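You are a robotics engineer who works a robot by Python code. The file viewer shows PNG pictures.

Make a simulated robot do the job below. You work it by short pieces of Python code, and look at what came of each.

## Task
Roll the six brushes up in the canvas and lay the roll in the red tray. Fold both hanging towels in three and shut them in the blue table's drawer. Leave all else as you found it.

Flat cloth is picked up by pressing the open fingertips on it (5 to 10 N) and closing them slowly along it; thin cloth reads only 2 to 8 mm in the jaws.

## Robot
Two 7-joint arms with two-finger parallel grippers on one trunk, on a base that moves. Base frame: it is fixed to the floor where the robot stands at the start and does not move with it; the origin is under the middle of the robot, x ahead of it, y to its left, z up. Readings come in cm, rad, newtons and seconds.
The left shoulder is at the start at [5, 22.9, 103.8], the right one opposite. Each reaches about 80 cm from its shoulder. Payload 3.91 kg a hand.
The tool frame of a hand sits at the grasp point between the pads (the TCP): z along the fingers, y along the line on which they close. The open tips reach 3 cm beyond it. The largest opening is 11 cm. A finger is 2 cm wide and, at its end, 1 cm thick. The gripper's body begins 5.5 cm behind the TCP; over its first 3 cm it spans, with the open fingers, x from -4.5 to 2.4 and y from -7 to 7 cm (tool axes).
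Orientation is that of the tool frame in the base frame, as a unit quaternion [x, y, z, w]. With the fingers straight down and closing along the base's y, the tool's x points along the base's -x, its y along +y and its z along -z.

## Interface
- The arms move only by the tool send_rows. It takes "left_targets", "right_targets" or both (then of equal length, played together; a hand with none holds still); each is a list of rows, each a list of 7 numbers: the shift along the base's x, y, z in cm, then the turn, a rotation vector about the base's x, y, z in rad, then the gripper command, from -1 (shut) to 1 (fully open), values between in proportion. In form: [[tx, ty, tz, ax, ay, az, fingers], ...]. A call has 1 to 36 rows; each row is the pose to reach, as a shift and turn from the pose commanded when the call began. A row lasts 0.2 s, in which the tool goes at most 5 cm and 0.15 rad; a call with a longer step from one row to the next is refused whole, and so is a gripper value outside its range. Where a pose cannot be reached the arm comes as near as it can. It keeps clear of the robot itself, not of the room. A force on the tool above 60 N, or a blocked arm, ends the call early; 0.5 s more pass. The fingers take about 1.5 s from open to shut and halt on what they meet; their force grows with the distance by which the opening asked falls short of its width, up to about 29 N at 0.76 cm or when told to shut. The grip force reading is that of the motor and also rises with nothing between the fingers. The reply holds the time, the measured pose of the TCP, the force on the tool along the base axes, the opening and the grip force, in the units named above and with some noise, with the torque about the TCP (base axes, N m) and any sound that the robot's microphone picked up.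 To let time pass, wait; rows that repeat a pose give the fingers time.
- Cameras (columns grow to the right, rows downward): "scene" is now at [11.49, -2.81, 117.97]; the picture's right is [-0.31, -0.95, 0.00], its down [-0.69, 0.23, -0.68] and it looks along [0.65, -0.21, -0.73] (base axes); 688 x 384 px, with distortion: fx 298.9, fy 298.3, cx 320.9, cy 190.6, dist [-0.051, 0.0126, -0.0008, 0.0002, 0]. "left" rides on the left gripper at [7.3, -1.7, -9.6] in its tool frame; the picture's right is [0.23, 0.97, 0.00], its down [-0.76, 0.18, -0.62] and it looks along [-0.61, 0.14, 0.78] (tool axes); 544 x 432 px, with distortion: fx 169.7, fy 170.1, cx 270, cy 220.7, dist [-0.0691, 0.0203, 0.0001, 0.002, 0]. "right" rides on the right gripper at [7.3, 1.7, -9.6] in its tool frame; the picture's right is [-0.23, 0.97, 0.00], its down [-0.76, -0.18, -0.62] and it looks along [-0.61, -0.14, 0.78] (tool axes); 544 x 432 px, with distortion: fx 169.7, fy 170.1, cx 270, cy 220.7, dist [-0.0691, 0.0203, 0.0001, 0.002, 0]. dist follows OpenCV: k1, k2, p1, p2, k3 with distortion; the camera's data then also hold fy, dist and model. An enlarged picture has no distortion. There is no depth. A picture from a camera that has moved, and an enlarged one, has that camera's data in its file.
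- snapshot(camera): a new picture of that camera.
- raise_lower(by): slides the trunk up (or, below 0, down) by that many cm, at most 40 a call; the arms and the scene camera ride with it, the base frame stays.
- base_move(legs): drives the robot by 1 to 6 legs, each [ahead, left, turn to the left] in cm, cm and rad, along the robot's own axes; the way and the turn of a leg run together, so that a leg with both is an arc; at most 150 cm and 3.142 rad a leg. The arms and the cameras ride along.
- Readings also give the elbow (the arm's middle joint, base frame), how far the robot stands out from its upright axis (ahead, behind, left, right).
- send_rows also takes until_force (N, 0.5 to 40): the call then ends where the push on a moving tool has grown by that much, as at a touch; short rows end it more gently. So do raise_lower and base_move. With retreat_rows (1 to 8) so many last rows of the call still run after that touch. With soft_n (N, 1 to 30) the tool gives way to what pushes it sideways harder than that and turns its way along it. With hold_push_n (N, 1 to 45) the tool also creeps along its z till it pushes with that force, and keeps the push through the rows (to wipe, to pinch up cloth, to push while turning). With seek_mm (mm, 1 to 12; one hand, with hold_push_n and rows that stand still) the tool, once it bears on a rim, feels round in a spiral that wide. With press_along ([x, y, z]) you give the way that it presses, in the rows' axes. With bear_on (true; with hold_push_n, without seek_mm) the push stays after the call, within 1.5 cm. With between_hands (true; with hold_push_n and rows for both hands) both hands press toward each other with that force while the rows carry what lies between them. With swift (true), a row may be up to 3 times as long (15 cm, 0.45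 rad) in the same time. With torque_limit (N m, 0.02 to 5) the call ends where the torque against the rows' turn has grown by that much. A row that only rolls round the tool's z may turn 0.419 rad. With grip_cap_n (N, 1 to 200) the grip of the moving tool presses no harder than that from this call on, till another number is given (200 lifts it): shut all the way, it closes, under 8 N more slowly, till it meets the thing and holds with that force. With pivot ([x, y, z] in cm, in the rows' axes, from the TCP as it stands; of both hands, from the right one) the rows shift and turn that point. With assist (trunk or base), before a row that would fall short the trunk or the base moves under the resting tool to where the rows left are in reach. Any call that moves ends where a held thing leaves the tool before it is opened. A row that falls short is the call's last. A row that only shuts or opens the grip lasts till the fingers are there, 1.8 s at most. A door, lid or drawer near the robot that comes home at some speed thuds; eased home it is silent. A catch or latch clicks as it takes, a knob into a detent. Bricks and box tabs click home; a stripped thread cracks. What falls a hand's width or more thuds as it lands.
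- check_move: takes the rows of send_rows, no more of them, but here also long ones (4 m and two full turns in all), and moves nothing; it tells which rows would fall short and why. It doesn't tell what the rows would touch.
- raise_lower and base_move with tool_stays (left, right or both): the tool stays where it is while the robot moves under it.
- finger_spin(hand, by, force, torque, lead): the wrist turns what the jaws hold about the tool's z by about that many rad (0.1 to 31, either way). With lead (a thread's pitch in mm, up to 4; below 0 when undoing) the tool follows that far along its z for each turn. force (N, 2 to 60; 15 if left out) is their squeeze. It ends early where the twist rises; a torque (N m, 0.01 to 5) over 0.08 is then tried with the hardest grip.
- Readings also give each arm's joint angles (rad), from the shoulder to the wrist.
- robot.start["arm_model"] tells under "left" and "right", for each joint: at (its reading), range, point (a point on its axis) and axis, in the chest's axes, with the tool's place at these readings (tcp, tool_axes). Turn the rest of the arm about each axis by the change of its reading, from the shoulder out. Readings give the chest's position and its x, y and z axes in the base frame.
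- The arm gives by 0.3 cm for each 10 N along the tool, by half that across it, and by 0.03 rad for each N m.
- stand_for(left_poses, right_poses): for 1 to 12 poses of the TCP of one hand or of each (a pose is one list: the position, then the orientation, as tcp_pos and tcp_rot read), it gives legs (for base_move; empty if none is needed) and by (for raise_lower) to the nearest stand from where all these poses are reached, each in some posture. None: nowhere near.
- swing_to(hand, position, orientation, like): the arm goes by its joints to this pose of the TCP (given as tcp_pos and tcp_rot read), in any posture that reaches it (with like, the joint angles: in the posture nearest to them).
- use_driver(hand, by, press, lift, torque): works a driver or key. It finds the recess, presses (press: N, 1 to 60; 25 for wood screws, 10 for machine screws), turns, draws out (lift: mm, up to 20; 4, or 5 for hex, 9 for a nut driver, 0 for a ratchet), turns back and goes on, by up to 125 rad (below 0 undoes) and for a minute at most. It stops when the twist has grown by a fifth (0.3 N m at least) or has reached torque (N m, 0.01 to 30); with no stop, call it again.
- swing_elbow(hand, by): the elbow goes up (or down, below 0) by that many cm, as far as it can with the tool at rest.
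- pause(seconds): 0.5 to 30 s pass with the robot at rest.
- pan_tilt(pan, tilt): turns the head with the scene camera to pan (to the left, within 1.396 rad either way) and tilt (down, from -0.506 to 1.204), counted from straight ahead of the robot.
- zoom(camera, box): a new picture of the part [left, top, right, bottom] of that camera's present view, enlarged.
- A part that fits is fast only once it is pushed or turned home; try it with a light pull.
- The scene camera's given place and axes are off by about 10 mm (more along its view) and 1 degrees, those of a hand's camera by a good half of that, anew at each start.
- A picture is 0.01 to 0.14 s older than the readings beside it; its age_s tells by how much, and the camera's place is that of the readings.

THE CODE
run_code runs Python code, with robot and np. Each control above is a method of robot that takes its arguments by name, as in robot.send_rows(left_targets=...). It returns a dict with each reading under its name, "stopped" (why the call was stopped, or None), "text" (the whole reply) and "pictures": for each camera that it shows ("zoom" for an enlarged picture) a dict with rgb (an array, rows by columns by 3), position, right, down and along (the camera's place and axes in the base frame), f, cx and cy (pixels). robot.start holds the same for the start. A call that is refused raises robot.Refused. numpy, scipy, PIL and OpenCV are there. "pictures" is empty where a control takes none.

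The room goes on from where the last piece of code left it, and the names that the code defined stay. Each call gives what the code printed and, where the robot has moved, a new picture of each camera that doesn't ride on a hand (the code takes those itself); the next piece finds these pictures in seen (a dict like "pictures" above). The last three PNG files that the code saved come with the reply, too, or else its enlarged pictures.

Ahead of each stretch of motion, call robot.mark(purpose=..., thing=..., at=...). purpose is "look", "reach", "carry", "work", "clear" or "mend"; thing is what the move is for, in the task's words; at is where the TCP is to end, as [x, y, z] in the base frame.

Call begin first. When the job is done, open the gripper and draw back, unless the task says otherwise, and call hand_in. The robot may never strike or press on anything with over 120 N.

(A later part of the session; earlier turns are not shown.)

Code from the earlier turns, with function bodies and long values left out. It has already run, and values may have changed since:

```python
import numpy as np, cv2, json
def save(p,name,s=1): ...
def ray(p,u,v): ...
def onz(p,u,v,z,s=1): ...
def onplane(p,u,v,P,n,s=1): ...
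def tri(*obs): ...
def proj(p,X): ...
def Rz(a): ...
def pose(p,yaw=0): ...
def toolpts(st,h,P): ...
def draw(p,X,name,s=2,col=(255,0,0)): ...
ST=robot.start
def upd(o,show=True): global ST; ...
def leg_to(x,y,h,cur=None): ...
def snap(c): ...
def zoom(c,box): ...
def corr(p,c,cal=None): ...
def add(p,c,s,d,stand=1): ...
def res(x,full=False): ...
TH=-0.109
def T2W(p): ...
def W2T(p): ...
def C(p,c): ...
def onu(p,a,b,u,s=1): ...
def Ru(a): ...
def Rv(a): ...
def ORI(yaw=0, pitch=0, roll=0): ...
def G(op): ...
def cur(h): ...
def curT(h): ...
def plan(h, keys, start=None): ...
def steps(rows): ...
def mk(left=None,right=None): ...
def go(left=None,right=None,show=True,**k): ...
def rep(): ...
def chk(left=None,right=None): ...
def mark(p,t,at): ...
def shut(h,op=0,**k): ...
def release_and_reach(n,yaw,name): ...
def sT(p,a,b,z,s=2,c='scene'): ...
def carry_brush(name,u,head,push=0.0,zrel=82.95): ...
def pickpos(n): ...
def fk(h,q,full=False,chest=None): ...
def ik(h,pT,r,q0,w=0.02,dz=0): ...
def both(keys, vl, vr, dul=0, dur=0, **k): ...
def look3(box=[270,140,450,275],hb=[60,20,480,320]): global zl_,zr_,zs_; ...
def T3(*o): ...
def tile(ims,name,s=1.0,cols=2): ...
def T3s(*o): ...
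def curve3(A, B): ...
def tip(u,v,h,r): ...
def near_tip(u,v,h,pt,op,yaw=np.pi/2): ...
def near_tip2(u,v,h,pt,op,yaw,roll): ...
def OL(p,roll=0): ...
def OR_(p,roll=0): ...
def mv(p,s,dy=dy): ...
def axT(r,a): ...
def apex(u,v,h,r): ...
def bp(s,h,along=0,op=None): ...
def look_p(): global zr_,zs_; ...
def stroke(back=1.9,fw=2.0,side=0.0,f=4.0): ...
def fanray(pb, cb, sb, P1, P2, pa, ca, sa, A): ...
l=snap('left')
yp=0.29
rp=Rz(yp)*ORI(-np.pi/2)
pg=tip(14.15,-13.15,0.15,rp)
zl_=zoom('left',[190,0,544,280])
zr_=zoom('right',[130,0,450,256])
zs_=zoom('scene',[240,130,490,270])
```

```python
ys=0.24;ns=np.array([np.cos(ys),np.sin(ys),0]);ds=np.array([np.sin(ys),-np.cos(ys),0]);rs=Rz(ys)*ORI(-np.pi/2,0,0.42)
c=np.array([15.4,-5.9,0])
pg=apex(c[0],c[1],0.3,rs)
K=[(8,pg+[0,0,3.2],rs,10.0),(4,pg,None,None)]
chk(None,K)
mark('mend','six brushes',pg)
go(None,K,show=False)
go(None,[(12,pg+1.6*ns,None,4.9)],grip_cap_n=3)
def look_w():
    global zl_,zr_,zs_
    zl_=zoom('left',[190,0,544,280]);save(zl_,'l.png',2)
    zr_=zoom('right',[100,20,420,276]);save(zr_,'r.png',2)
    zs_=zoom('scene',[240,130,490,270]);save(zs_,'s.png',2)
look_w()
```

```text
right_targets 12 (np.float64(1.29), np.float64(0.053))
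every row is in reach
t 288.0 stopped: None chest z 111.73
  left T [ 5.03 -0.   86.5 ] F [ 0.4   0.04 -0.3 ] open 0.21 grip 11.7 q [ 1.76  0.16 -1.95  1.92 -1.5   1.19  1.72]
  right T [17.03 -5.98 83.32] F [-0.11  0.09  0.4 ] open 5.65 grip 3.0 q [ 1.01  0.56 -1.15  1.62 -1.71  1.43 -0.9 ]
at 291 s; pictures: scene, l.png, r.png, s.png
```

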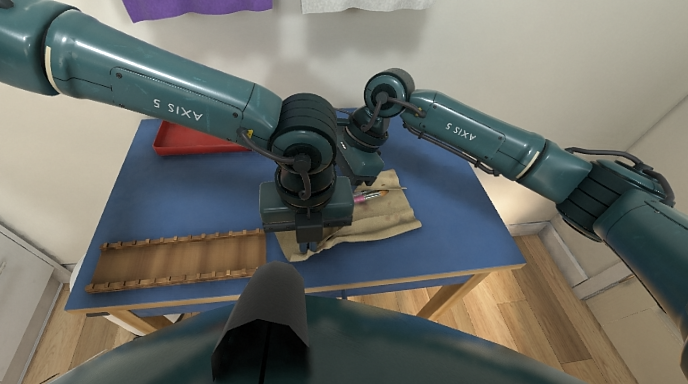

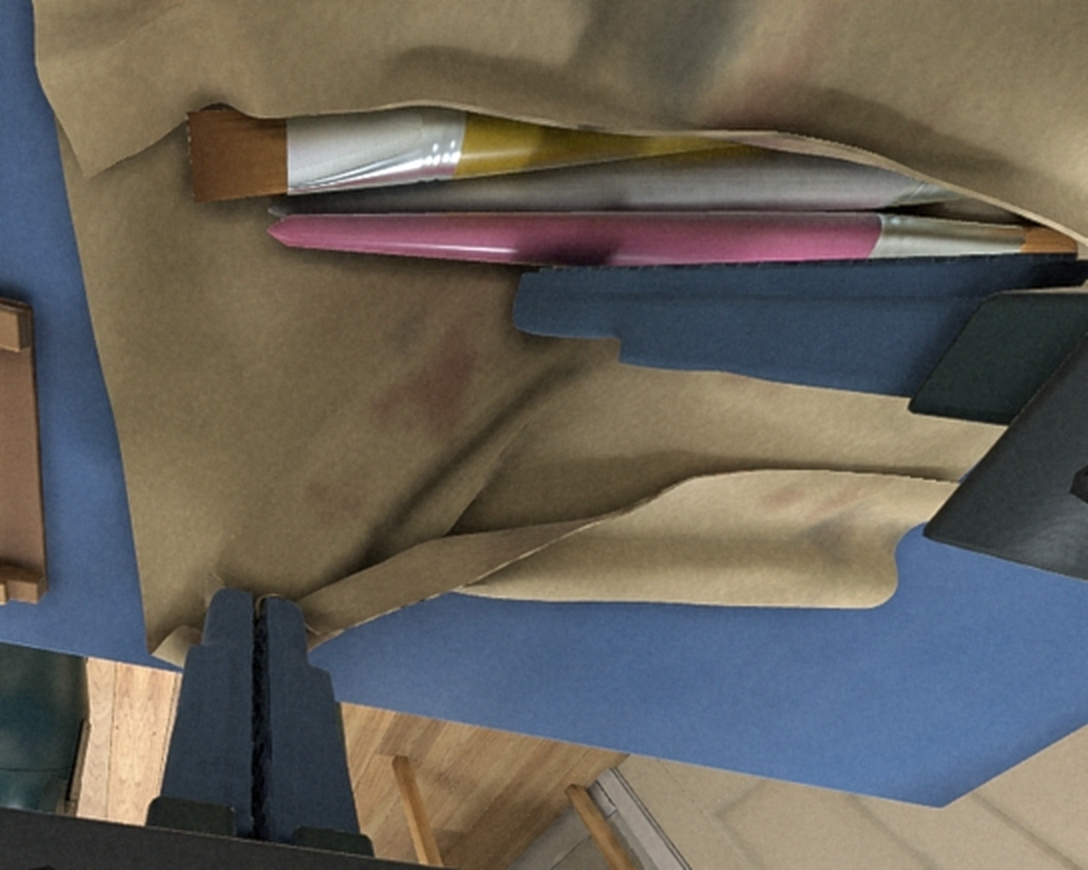

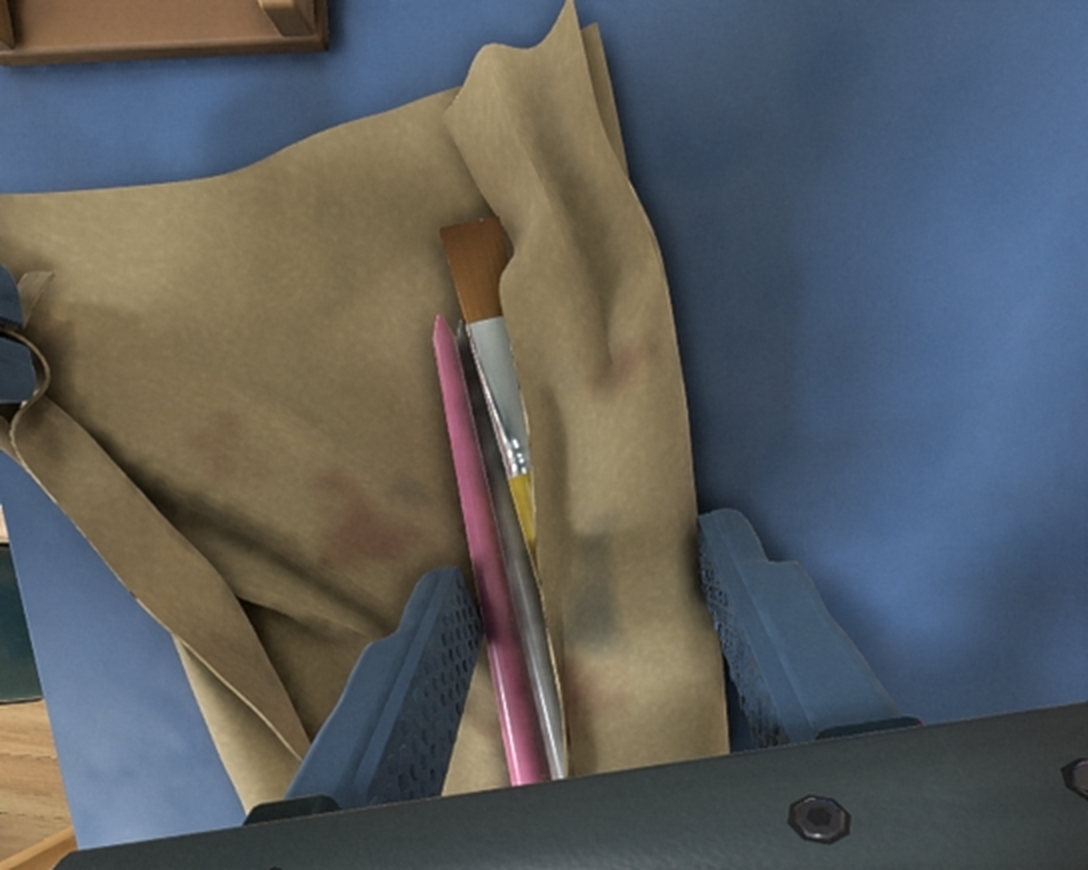

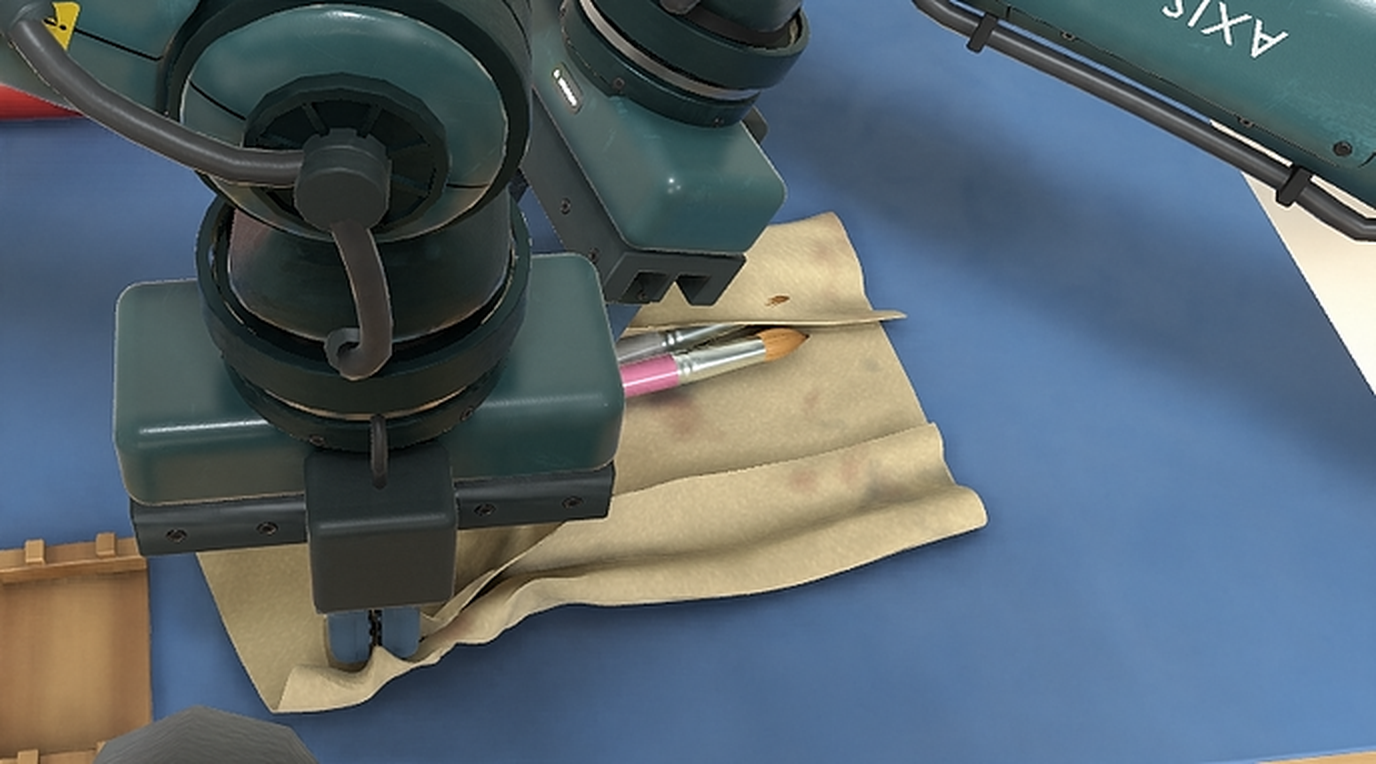

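```python
def rotabout(p,r,piv,R_):   # p,piv in table frame; R_ a rotation in base axes
    return W2T(T2W(piv)+R_.apply(T2W(p)-T2W(piv))),R_*r
from scipy.spatial.transform import Rotation as ROT
def Rax(aT,ang): return ROT.from_rotvec(Rz(TH).apply(aT)*ang)
rl2=ORI(np.pi,0,-0.5);pl2=tip(4.6,1.0,3.4,rl2)
go([(6,pl2,rl2,None)],None,grip_cap_n=12,show=False)
def cage(pt,op,lift=0.0,adv=0.0):
    # near finger's inner apex stays at NF
    r=Rax(-ds,-pt)*rs
    y=axT(r,[0,1,0]);y=y*np.sign(y[0]);c=NF+adv*ns+np.array([0,0,lift])+op/2*y
    return apex(*c,r),r
NF=np.array([*(np.array([15.4,-5.9])+1.6*ns[:2]-5.65/2*ns[:2]),0.42])
print(cage(0,5.65)[0],curT('right'),axT(cage(0.45,5.65)[1],[0,0,1]))
K=[(6,*cage(0.4,5.5,0.1),5.0),(6,*cage(0.55,4.3,0.15),3.9)]
chk(None,K)
```

```text
[17.06 -5.95 83.41] [17.03 -5.96 83.32] [ 0.29  0.49 -0.82]
right_targets 12 (np.float64(0.4), np.float64(0.067))
every row is in reach
at 295 s; pictures: scene
```

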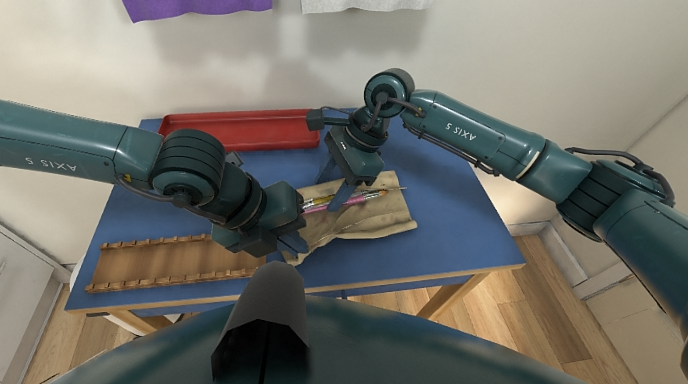

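```python
rep()
go(None,K,grip_cap_n=3.5)
look_w()
```

```text
t 294.4 stopped: None chest z 111.73
  left T [ 4.62  2.45 85.97] F [ 1.44 -1.25 -1.5 ] open 0.21 grip 11.6 q [ 1.63  0.57 -1.97  2.17 -1.79  0.75  1.67]
  right T [17.03 -5.96 83.32] F [-0.02  0.2   0.5 ] open 5.64 grip 1.9 q [ 1.01  0.56 -1.15  1.62 -1.71  1.43 -0.9 ]
t 297.3 stopped: None chest z 111.73
  left T [ 4.61  2.43 85.95] F [ 1.35 -1.26 -1.4 ] open 0.21 grip 11.4 q [ 1.63  0.58 -1.97  2.17 -1.79  0.74  1.67]
  right T [14.62 -6.57 84.19] F [ 0.29  0.13 -0.1 ] open 4.02 grip 0.1 q [ 0.8   0.81 -1.12  2.08 -2.2   1.   -0.8 ]
at 297 s; pictures: scene, l.png, r.png, s.png
```

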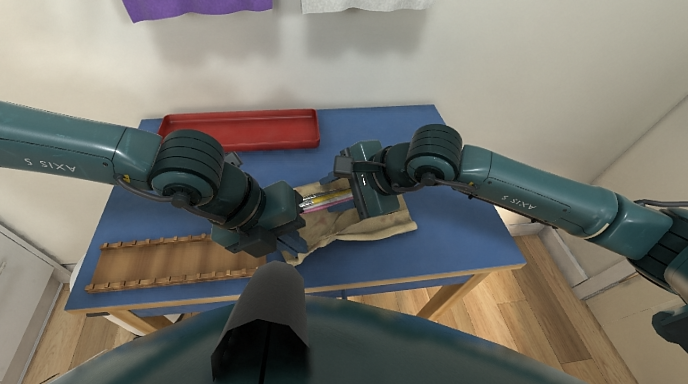

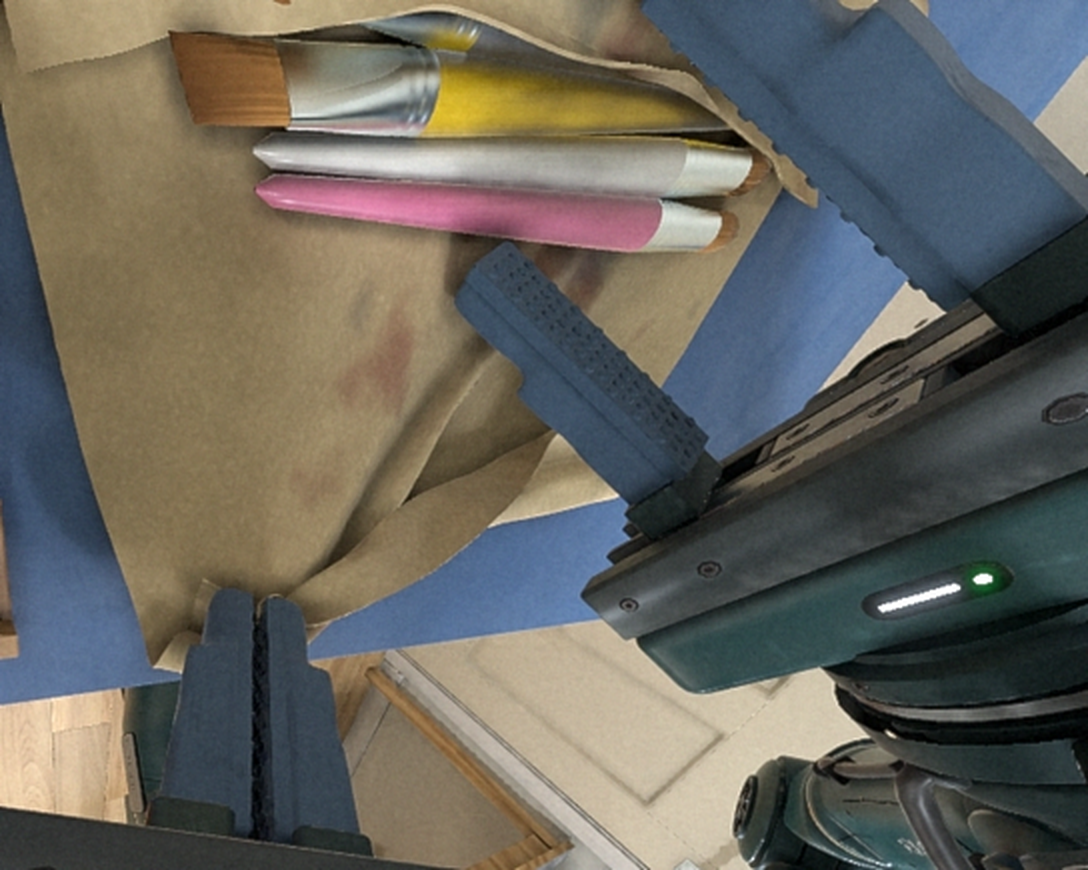

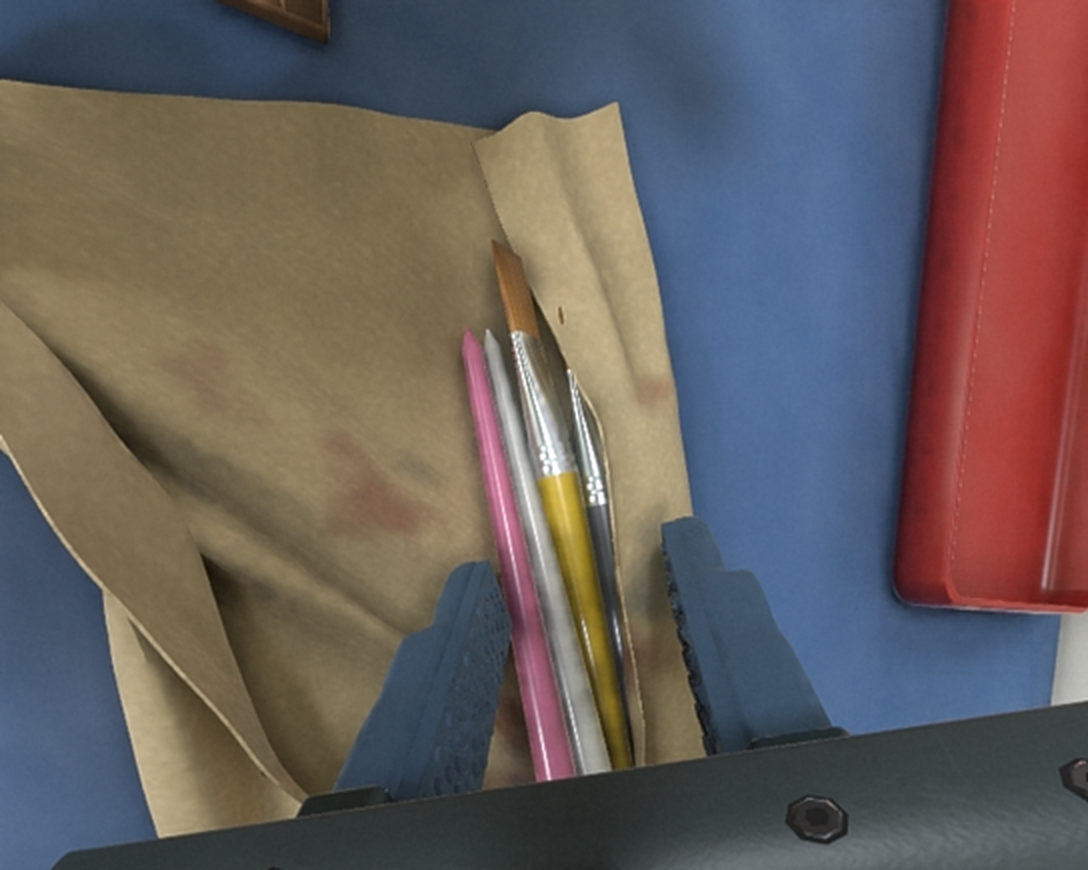

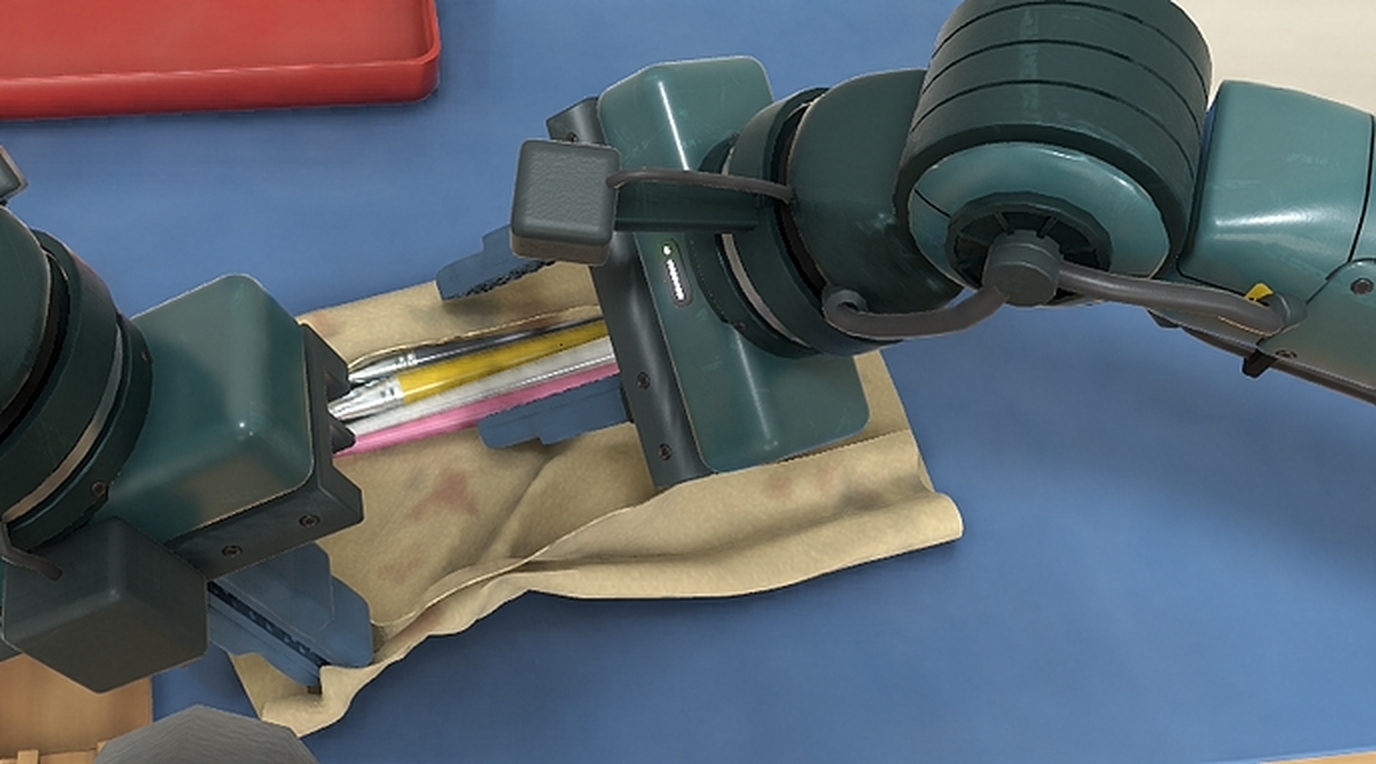

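```python
E=curve3((zr_,'right',2,[(572,375),(600,440),(612,520),(625,620),(642,720)]),(zl_,'left',2,[(30,72),(170,35),(280,35),(360,22),(440,7),(520,42),(600,62),(690,75),(750,140),(815,200)]));print(E.round(2))
E2=curve3((zr_,'right',2,[(600,440),(612,520),(625,620),(642,720)]),(zs_,'scene',2,[(350,362),(390,345),(440,337),(520,316),(598,306)]));print(E2.round(2))
for n,(a,b,z) in dict(fold0=(618,103,80.5),fold1=(660,280,80.6),fold2=(690,500,80.6),Acorner=(475,143,80.2),pinktail=(470,330,80.1),pink=(555,778,80.35),yel=(500,245,80.8)).items():
    print(n,sT(zr_,a,b,z,c='right').round(1))
```

```text
[[15.74  0.09 80.81  0.01]
 [16.34 -1.48 81.25  0.  ]
 [16.54 -3.45 81.58  0.01]
 [17.13 -5.97 81.34  0.  ]
 [17.86 -8.79 81.18  0.  ]]
[[14.78 -2.44 84.23  0.01]
 [15.16 -3.88 84.06  0.  ]
 [15.28 -5.87 84.49  0.01]
 [16.94 -8.45 82.62  0.02]]
fold0 [17.1  6.7 80.5]
fold1 [18.4  3.  80.6]
fold2 [19.7 -2.5 80.6]
Acorner [13.5  4.9 80.2]
pinktail [13.4  0.9 80.1]
pink [ 15.5 -10.4  80.4]
yel [13.9  2.5 80.8]
at 297 s; pictures: none, as the robot has not moved
```

```python
ya=0.2;na=np.array([np.cos(ya),np.sin(ya),0]);da=np.array([np.sin(ya),-np.cos(ya),0]);ra=Rz(ya)*ORI(-np.pi/2,0,0)
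pg=tip(17.55,-6.1,1.38,ra)
mark('mend','canvas flap',pg)
pr=curT('right')
go(None,[(2,pr+[-0.4,-0.3,1.6],None,None),(5,pg+[0,0,1.8],ra,2.6),(3,pg,None,None)])
zr_=zoom('right',[190,110,370,254]);save(zr_,'r.png',2)
zl_=zoom('left',[270,0,520,200]);save(zl_,'l.png',2)
```

```text
t 299.7 stopped: None chest z 111.73
  left T [ 4.61  2.43 85.95] F [ 1.25 -1.27 -1.5 ] open 0.21 grip 11.8 q [ 1.63  0.58 -1.97  2.17 -1.79  0.74  1.67]
  right T [17.47 -6.12 84.31] F [ 0.12 -0.19 -0.3 ] open 2.52 grip 0.1 q [ 1.14  0.42 -1.26  1.63 -1.96  1.7  -0.66]
at 300 s; pictures: scene, r.png, l.png
```

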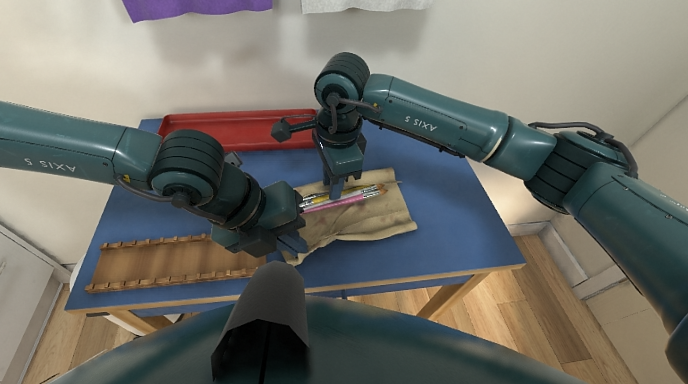

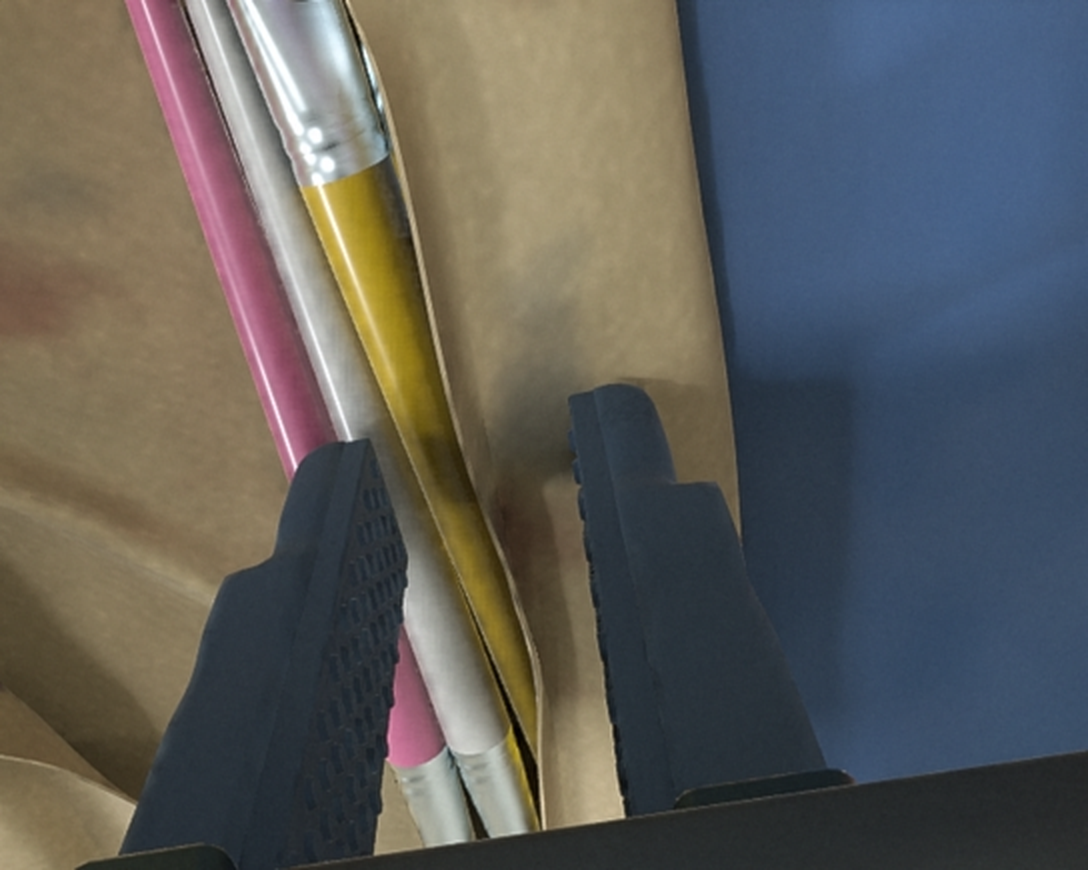

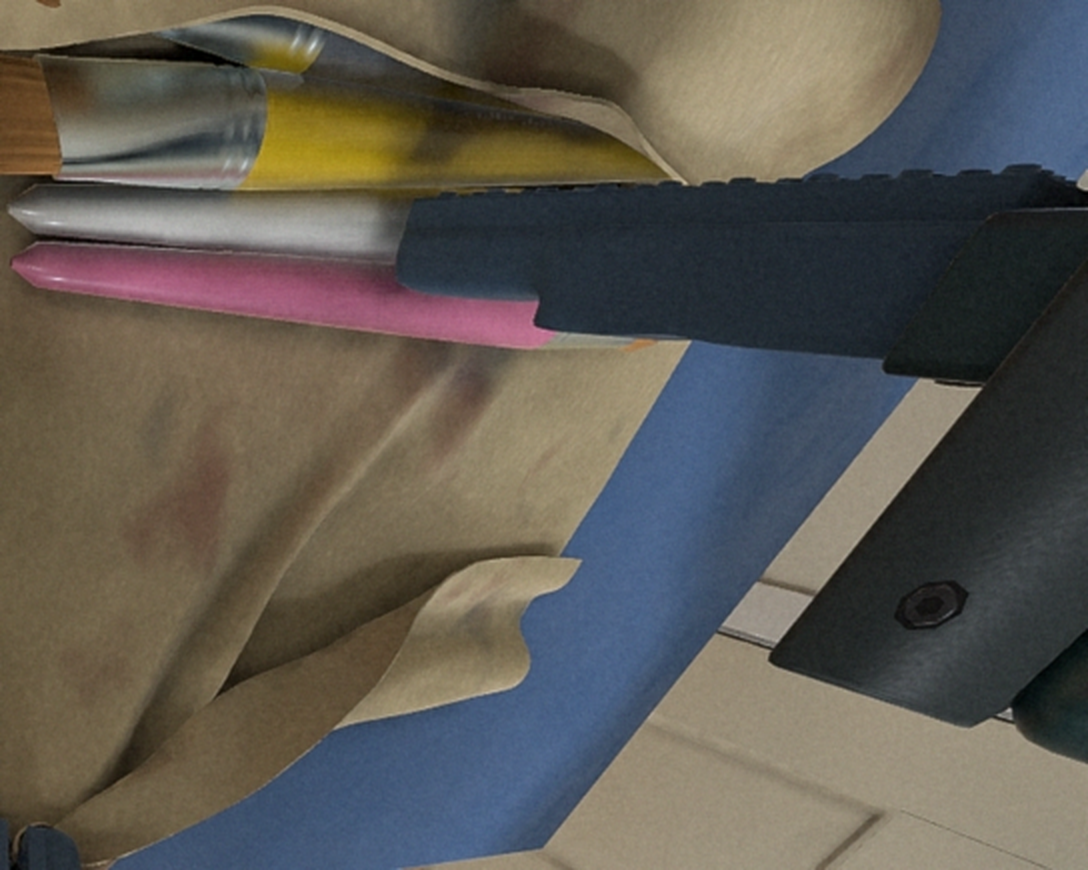

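```python
go(None,[(2,pg+[0,0,-0.3],None,None),(2,None,None,None)])
if ST.get('x',0)==0: pass
zl_=zoom('left',[270,0,520,200]);save(zl_,'a.png',2)
```

```text
t 300.5 stopped: None chest z 111.73
  left T [ 4.62  2.43 85.95] F [ 1.23 -1.17 -1.5 ] open 0.21 grip 11.4 q [ 1.63  0.58 -1.97  2.17 -1.79  0.74  1.67]
  right T [17.58 -6.08 83.92] F [0.38 0.24 0.1 ] open 2.52 grip 0.2 q [ 1.13  0.41 -1.27  1.63 -1.97  1.7  -0.67]
at 301 s; pictures: scene, a.png
```

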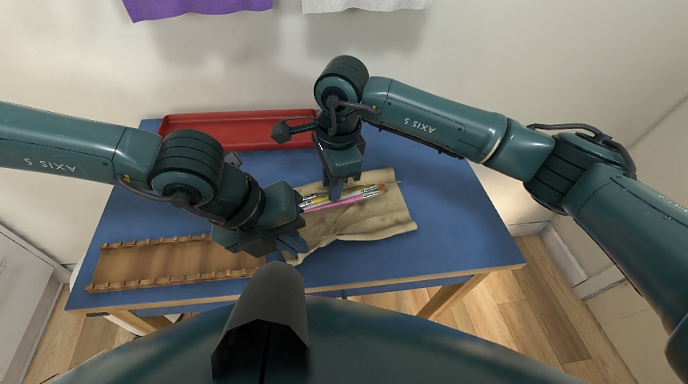

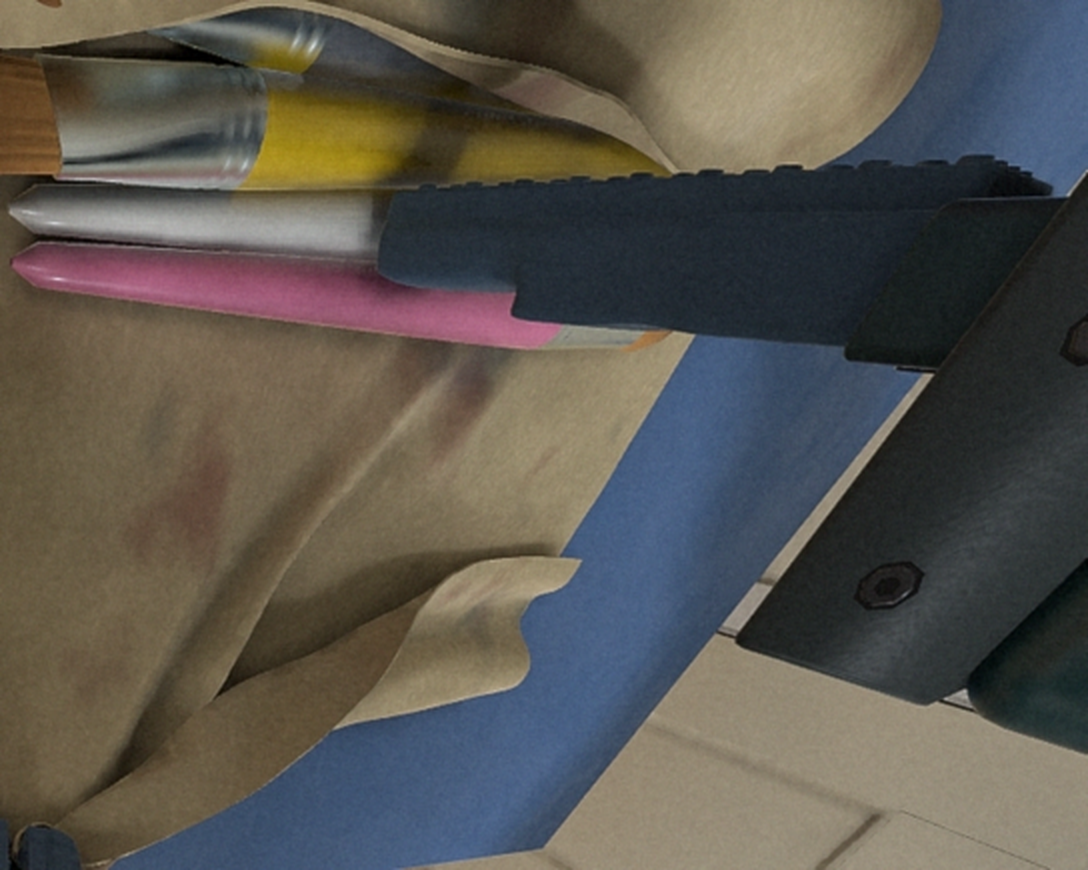

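```python
pr=curT('right')
go(None,[(7,pr-0.55*na+[0,0,0.05],None,0),(2,None,None,0)],grip_cap_n=15)
zr_=zoom('right',[190,110,370,254]);save(zr_,'a.png',2)
pr=curT('right')
go(None,[(7,pr-1.2*na+[0,0,3.2],None,None)])
look_w()
```

```text
t 302.8 stopped: None chest z 111.73
  left T [ 4.61  2.43 85.95] F [ 1.35 -1.26 -1.4 ] open 0.21 grip 12.2 q [ 1.63  0.58 -1.97  2.17 -1.79  0.74  1.67]
  right T [17.   -6.22 83.97] F [ 0.29  0.13 -0.1 ] open 0.16 grip 15.3 q [ 1.13  0.42 -1.27  1.65 -1.97  1.71 -0.65]
t 304.6 stopped: None chest z 111.73
  left T [ 4.61  2.43 85.95] F [ 1.26 -1.37 -1.4 ] open 0.21 grip 11.7 q [ 1.63  0.58 -1.97  2.17 -1.79  0.74  1.67]
  right T [15.83 -6.44 87.21] F [ 0.17  0.32 -0.3 ] open 0.16 grip 14.8 q [ 1.17  0.44 -1.24  1.73 -1.92  1.77 -0.6 ]
at 305 s; pictures: scene, l.png, r.png, s.png
```

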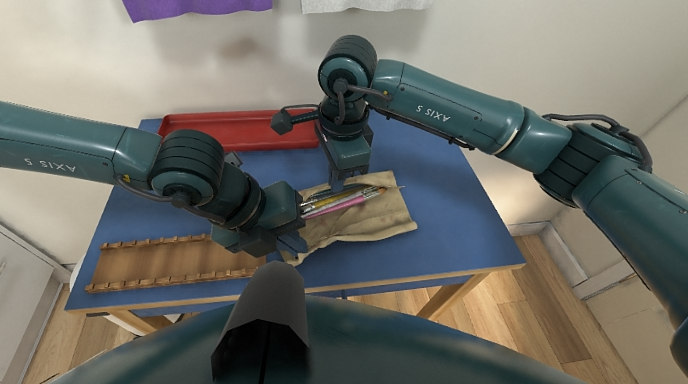

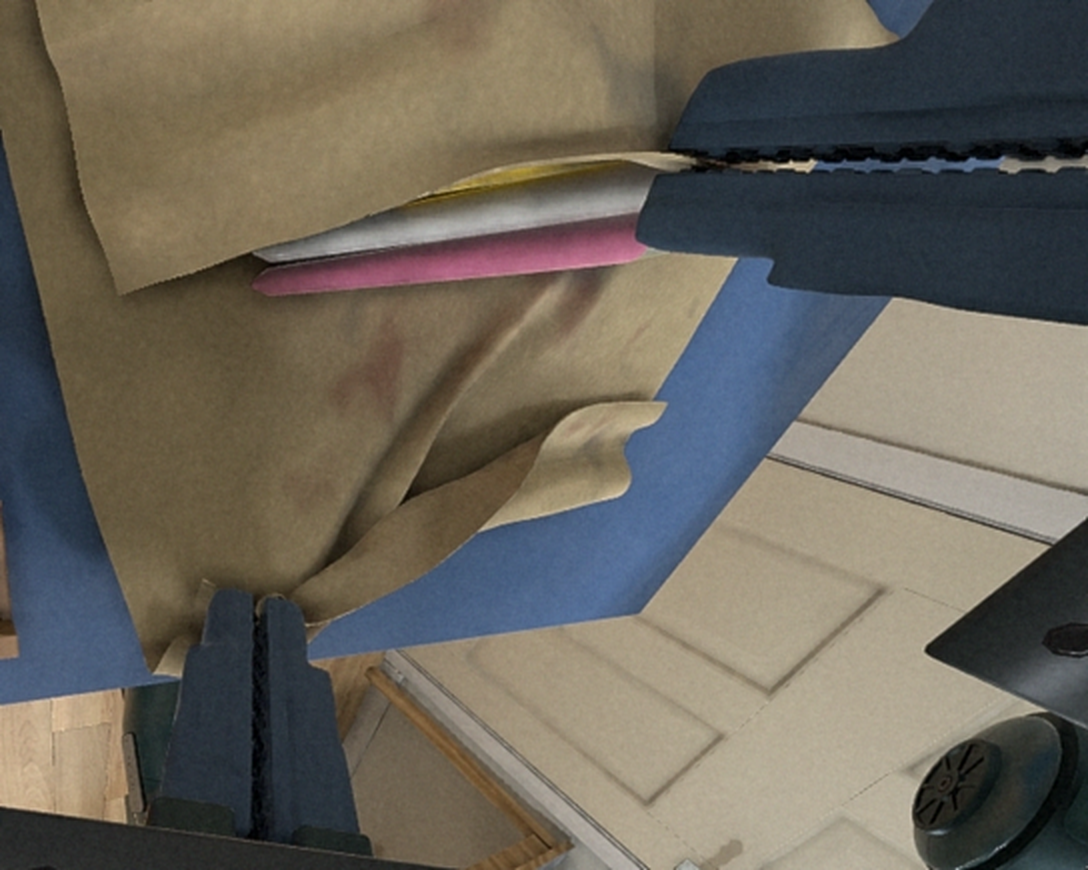

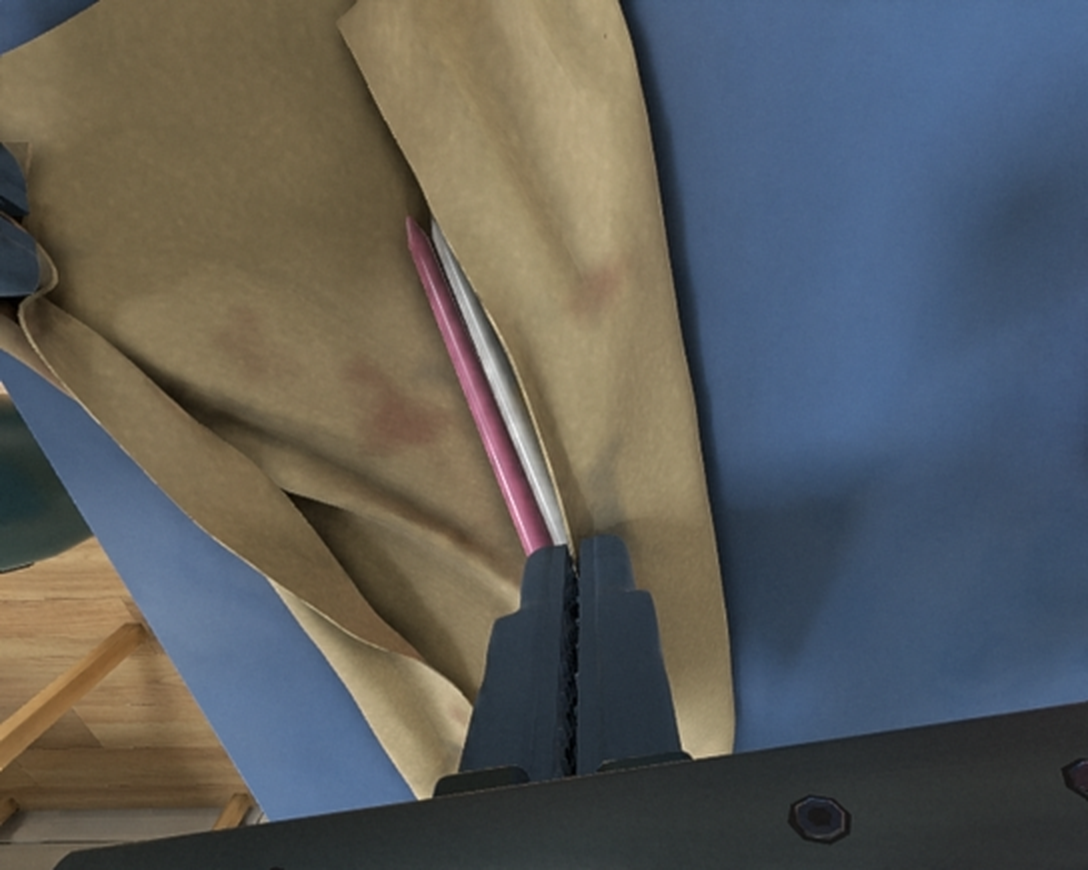

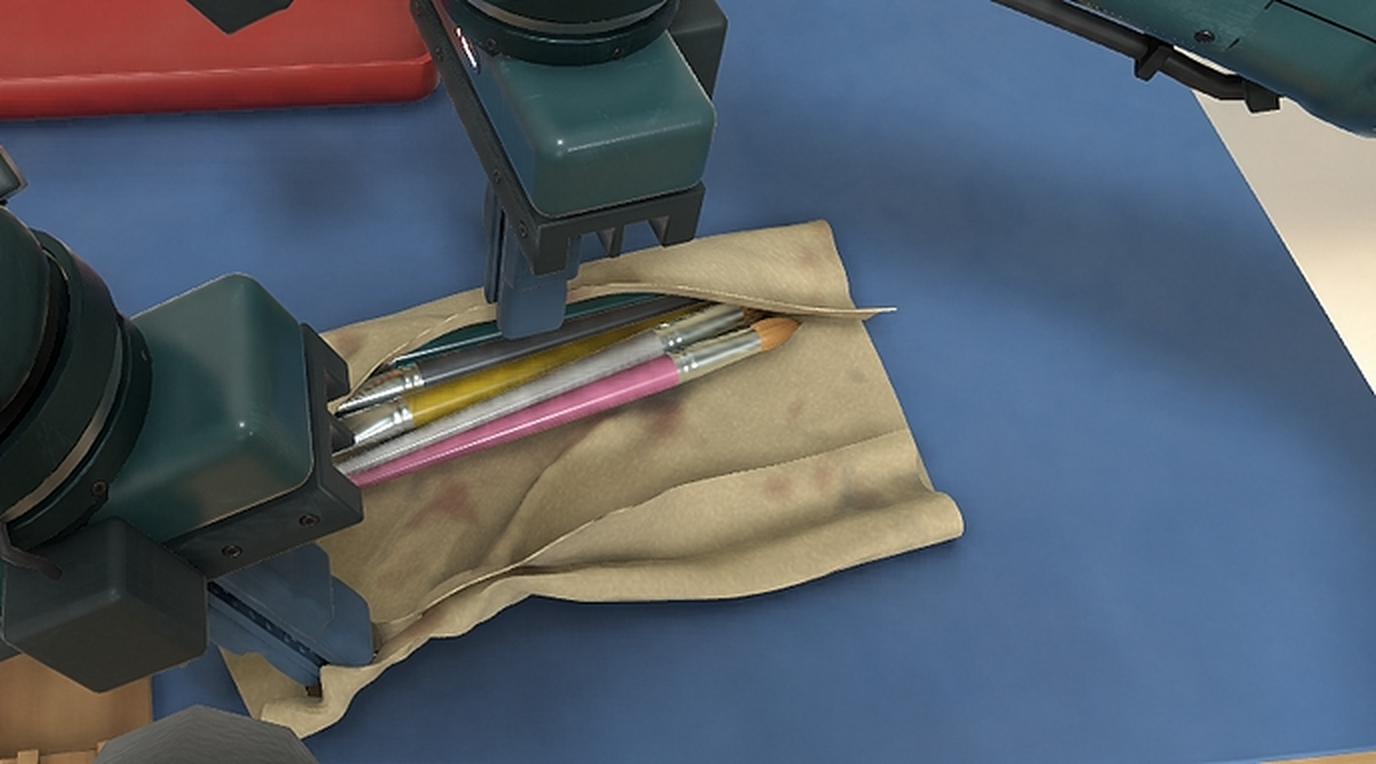

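```python
pr=curT('right')
go(None,[(6,pr-0.7*na+[0,0.3,2.2],None,None)])
look_w()
```

```text
t 306.0 stopped: None chest z 111.65
  left T [ 4.62  2.43 85.96] F [ 1.23 -1.17 -1.4 ] open 0.21 grip 11.8 q [ 1.63  0.58 -1.97  2.17 -1.79  0.74  1.66]
  right T [15.22 -6.32 89.33] F [ 0.29  0.13 -0.2 ] open 0.16 grip 14.8 q [ 1.25  0.46 -1.28  1.76 -1.84  1.77 -0.55]
at 306 s; pictures: scene, l.png, r.png, s.png
```

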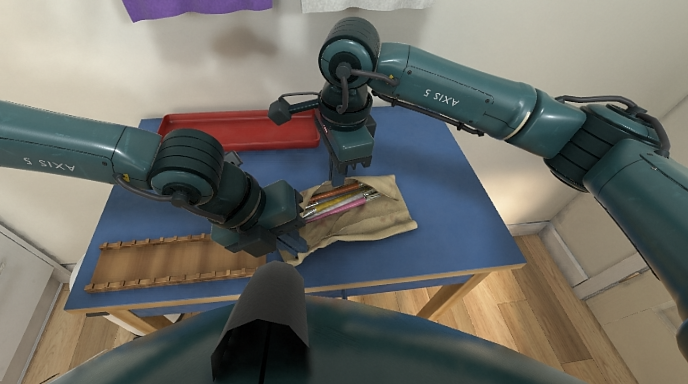

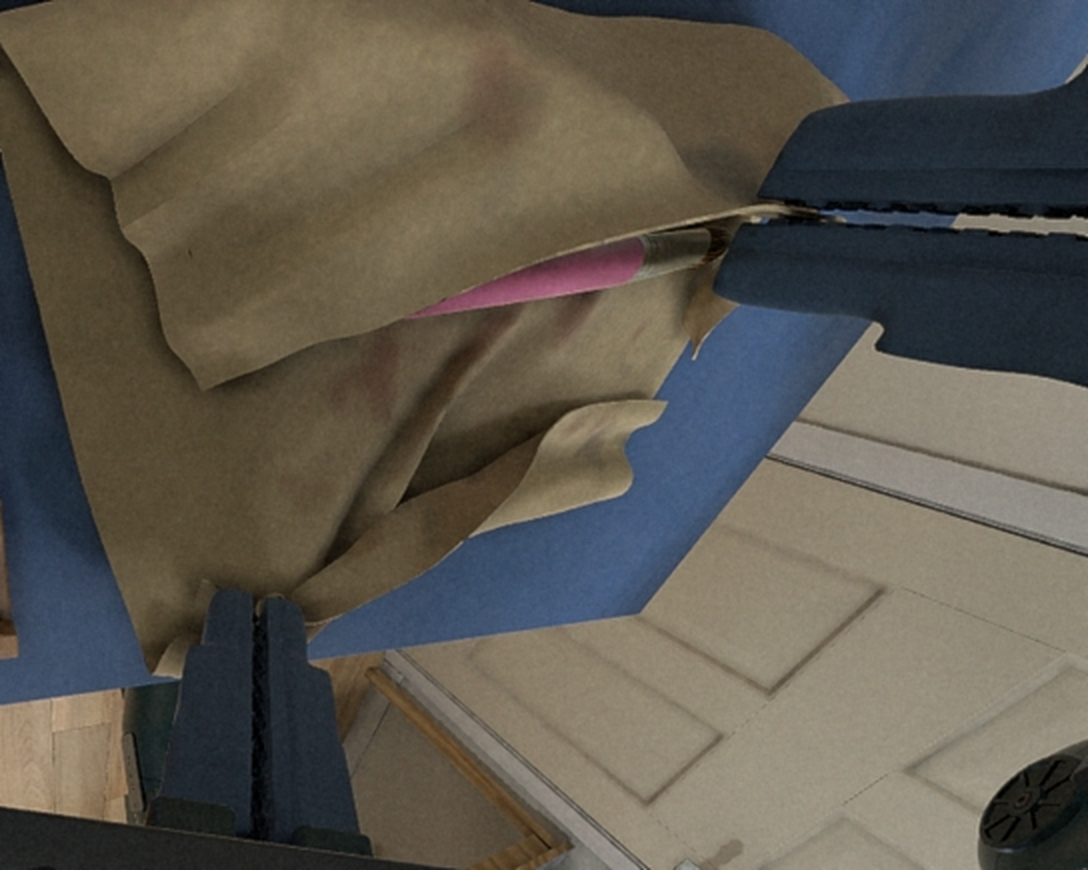

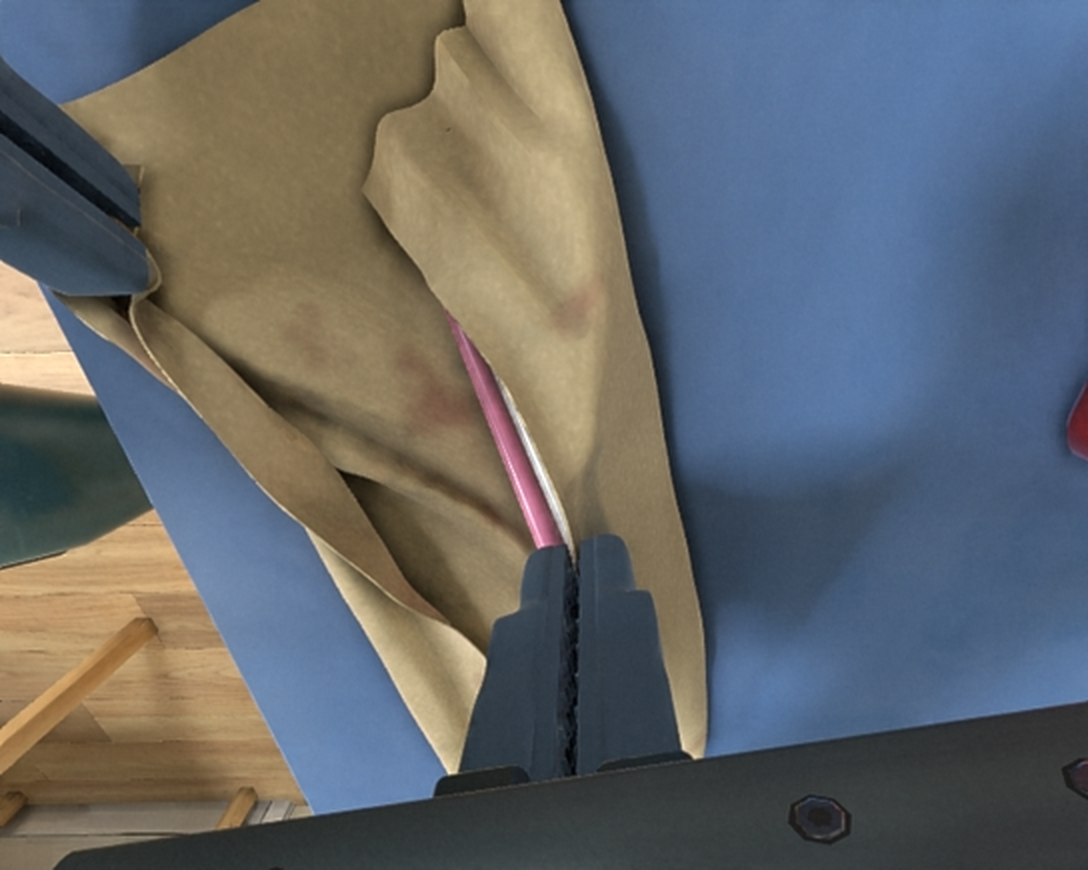

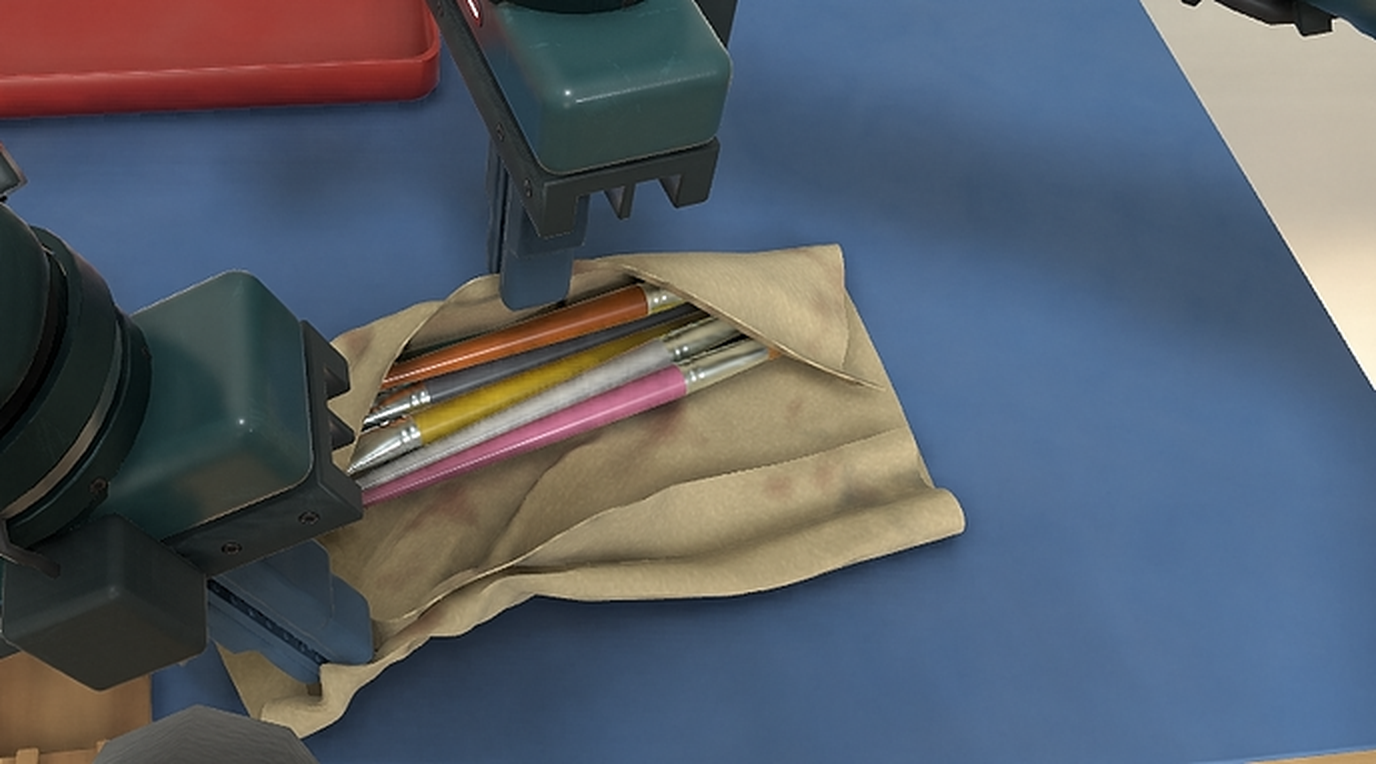

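```python
for n,(a,b,z) in dict(fold0=(565,0,80.6),fold1=(625,240,80.8),fold2=(675,480,80.8),fold3=(706,700,80.8),Acorner=(363,190,80.2),pink1=(452,320,80.1),pink2=(548,540,80.3)).items():
    print(n,sT(zr_,a,b,z,c='right').round(1))
for n,(a,b,z) in dict(pinkl=(365,497,80.15),pinkj=(685,380,80.4),foldr=(840,246,80.6),Acr=(880,387,80.4),Bedge=(905,430,80.4),Bedge2=(670,492,80.8),Bfold=(965,525,80.5),Bfold2=(700,598,80.2)).items():
    print(n,sT(zs_,a,b,z).round(1))
```

```text
fold0 [15.   4.1 80.6]
fold1 [16.4  0.2 80.8]
fold2 [18.1 -5.7 80.8]
fold3 [ 20.2 -15.1  80.8]
Acorner [ 9.9  1.3 80.2]
pink1 [11.6 -1.4 80.1]
pink2 [13.9 -7.9 80.3]
pinkl [11.6 -0.4 80.2]
pinkj [ 15.1 -11.9  80.4]
foldr [ 20.6 -18.9  80.6]
Acr [ 14.1 -18.6  80.4]
Bedge [ 12.3 -19.   80.4]
Bedge2 [ 10.3 -10.3  80.8]
Bfold [  8.3 -19.8  80.5]
Bfold2 [  6.7 -10.6  80.2]
at 306 s; pictures: none, as the robot has not moved
```

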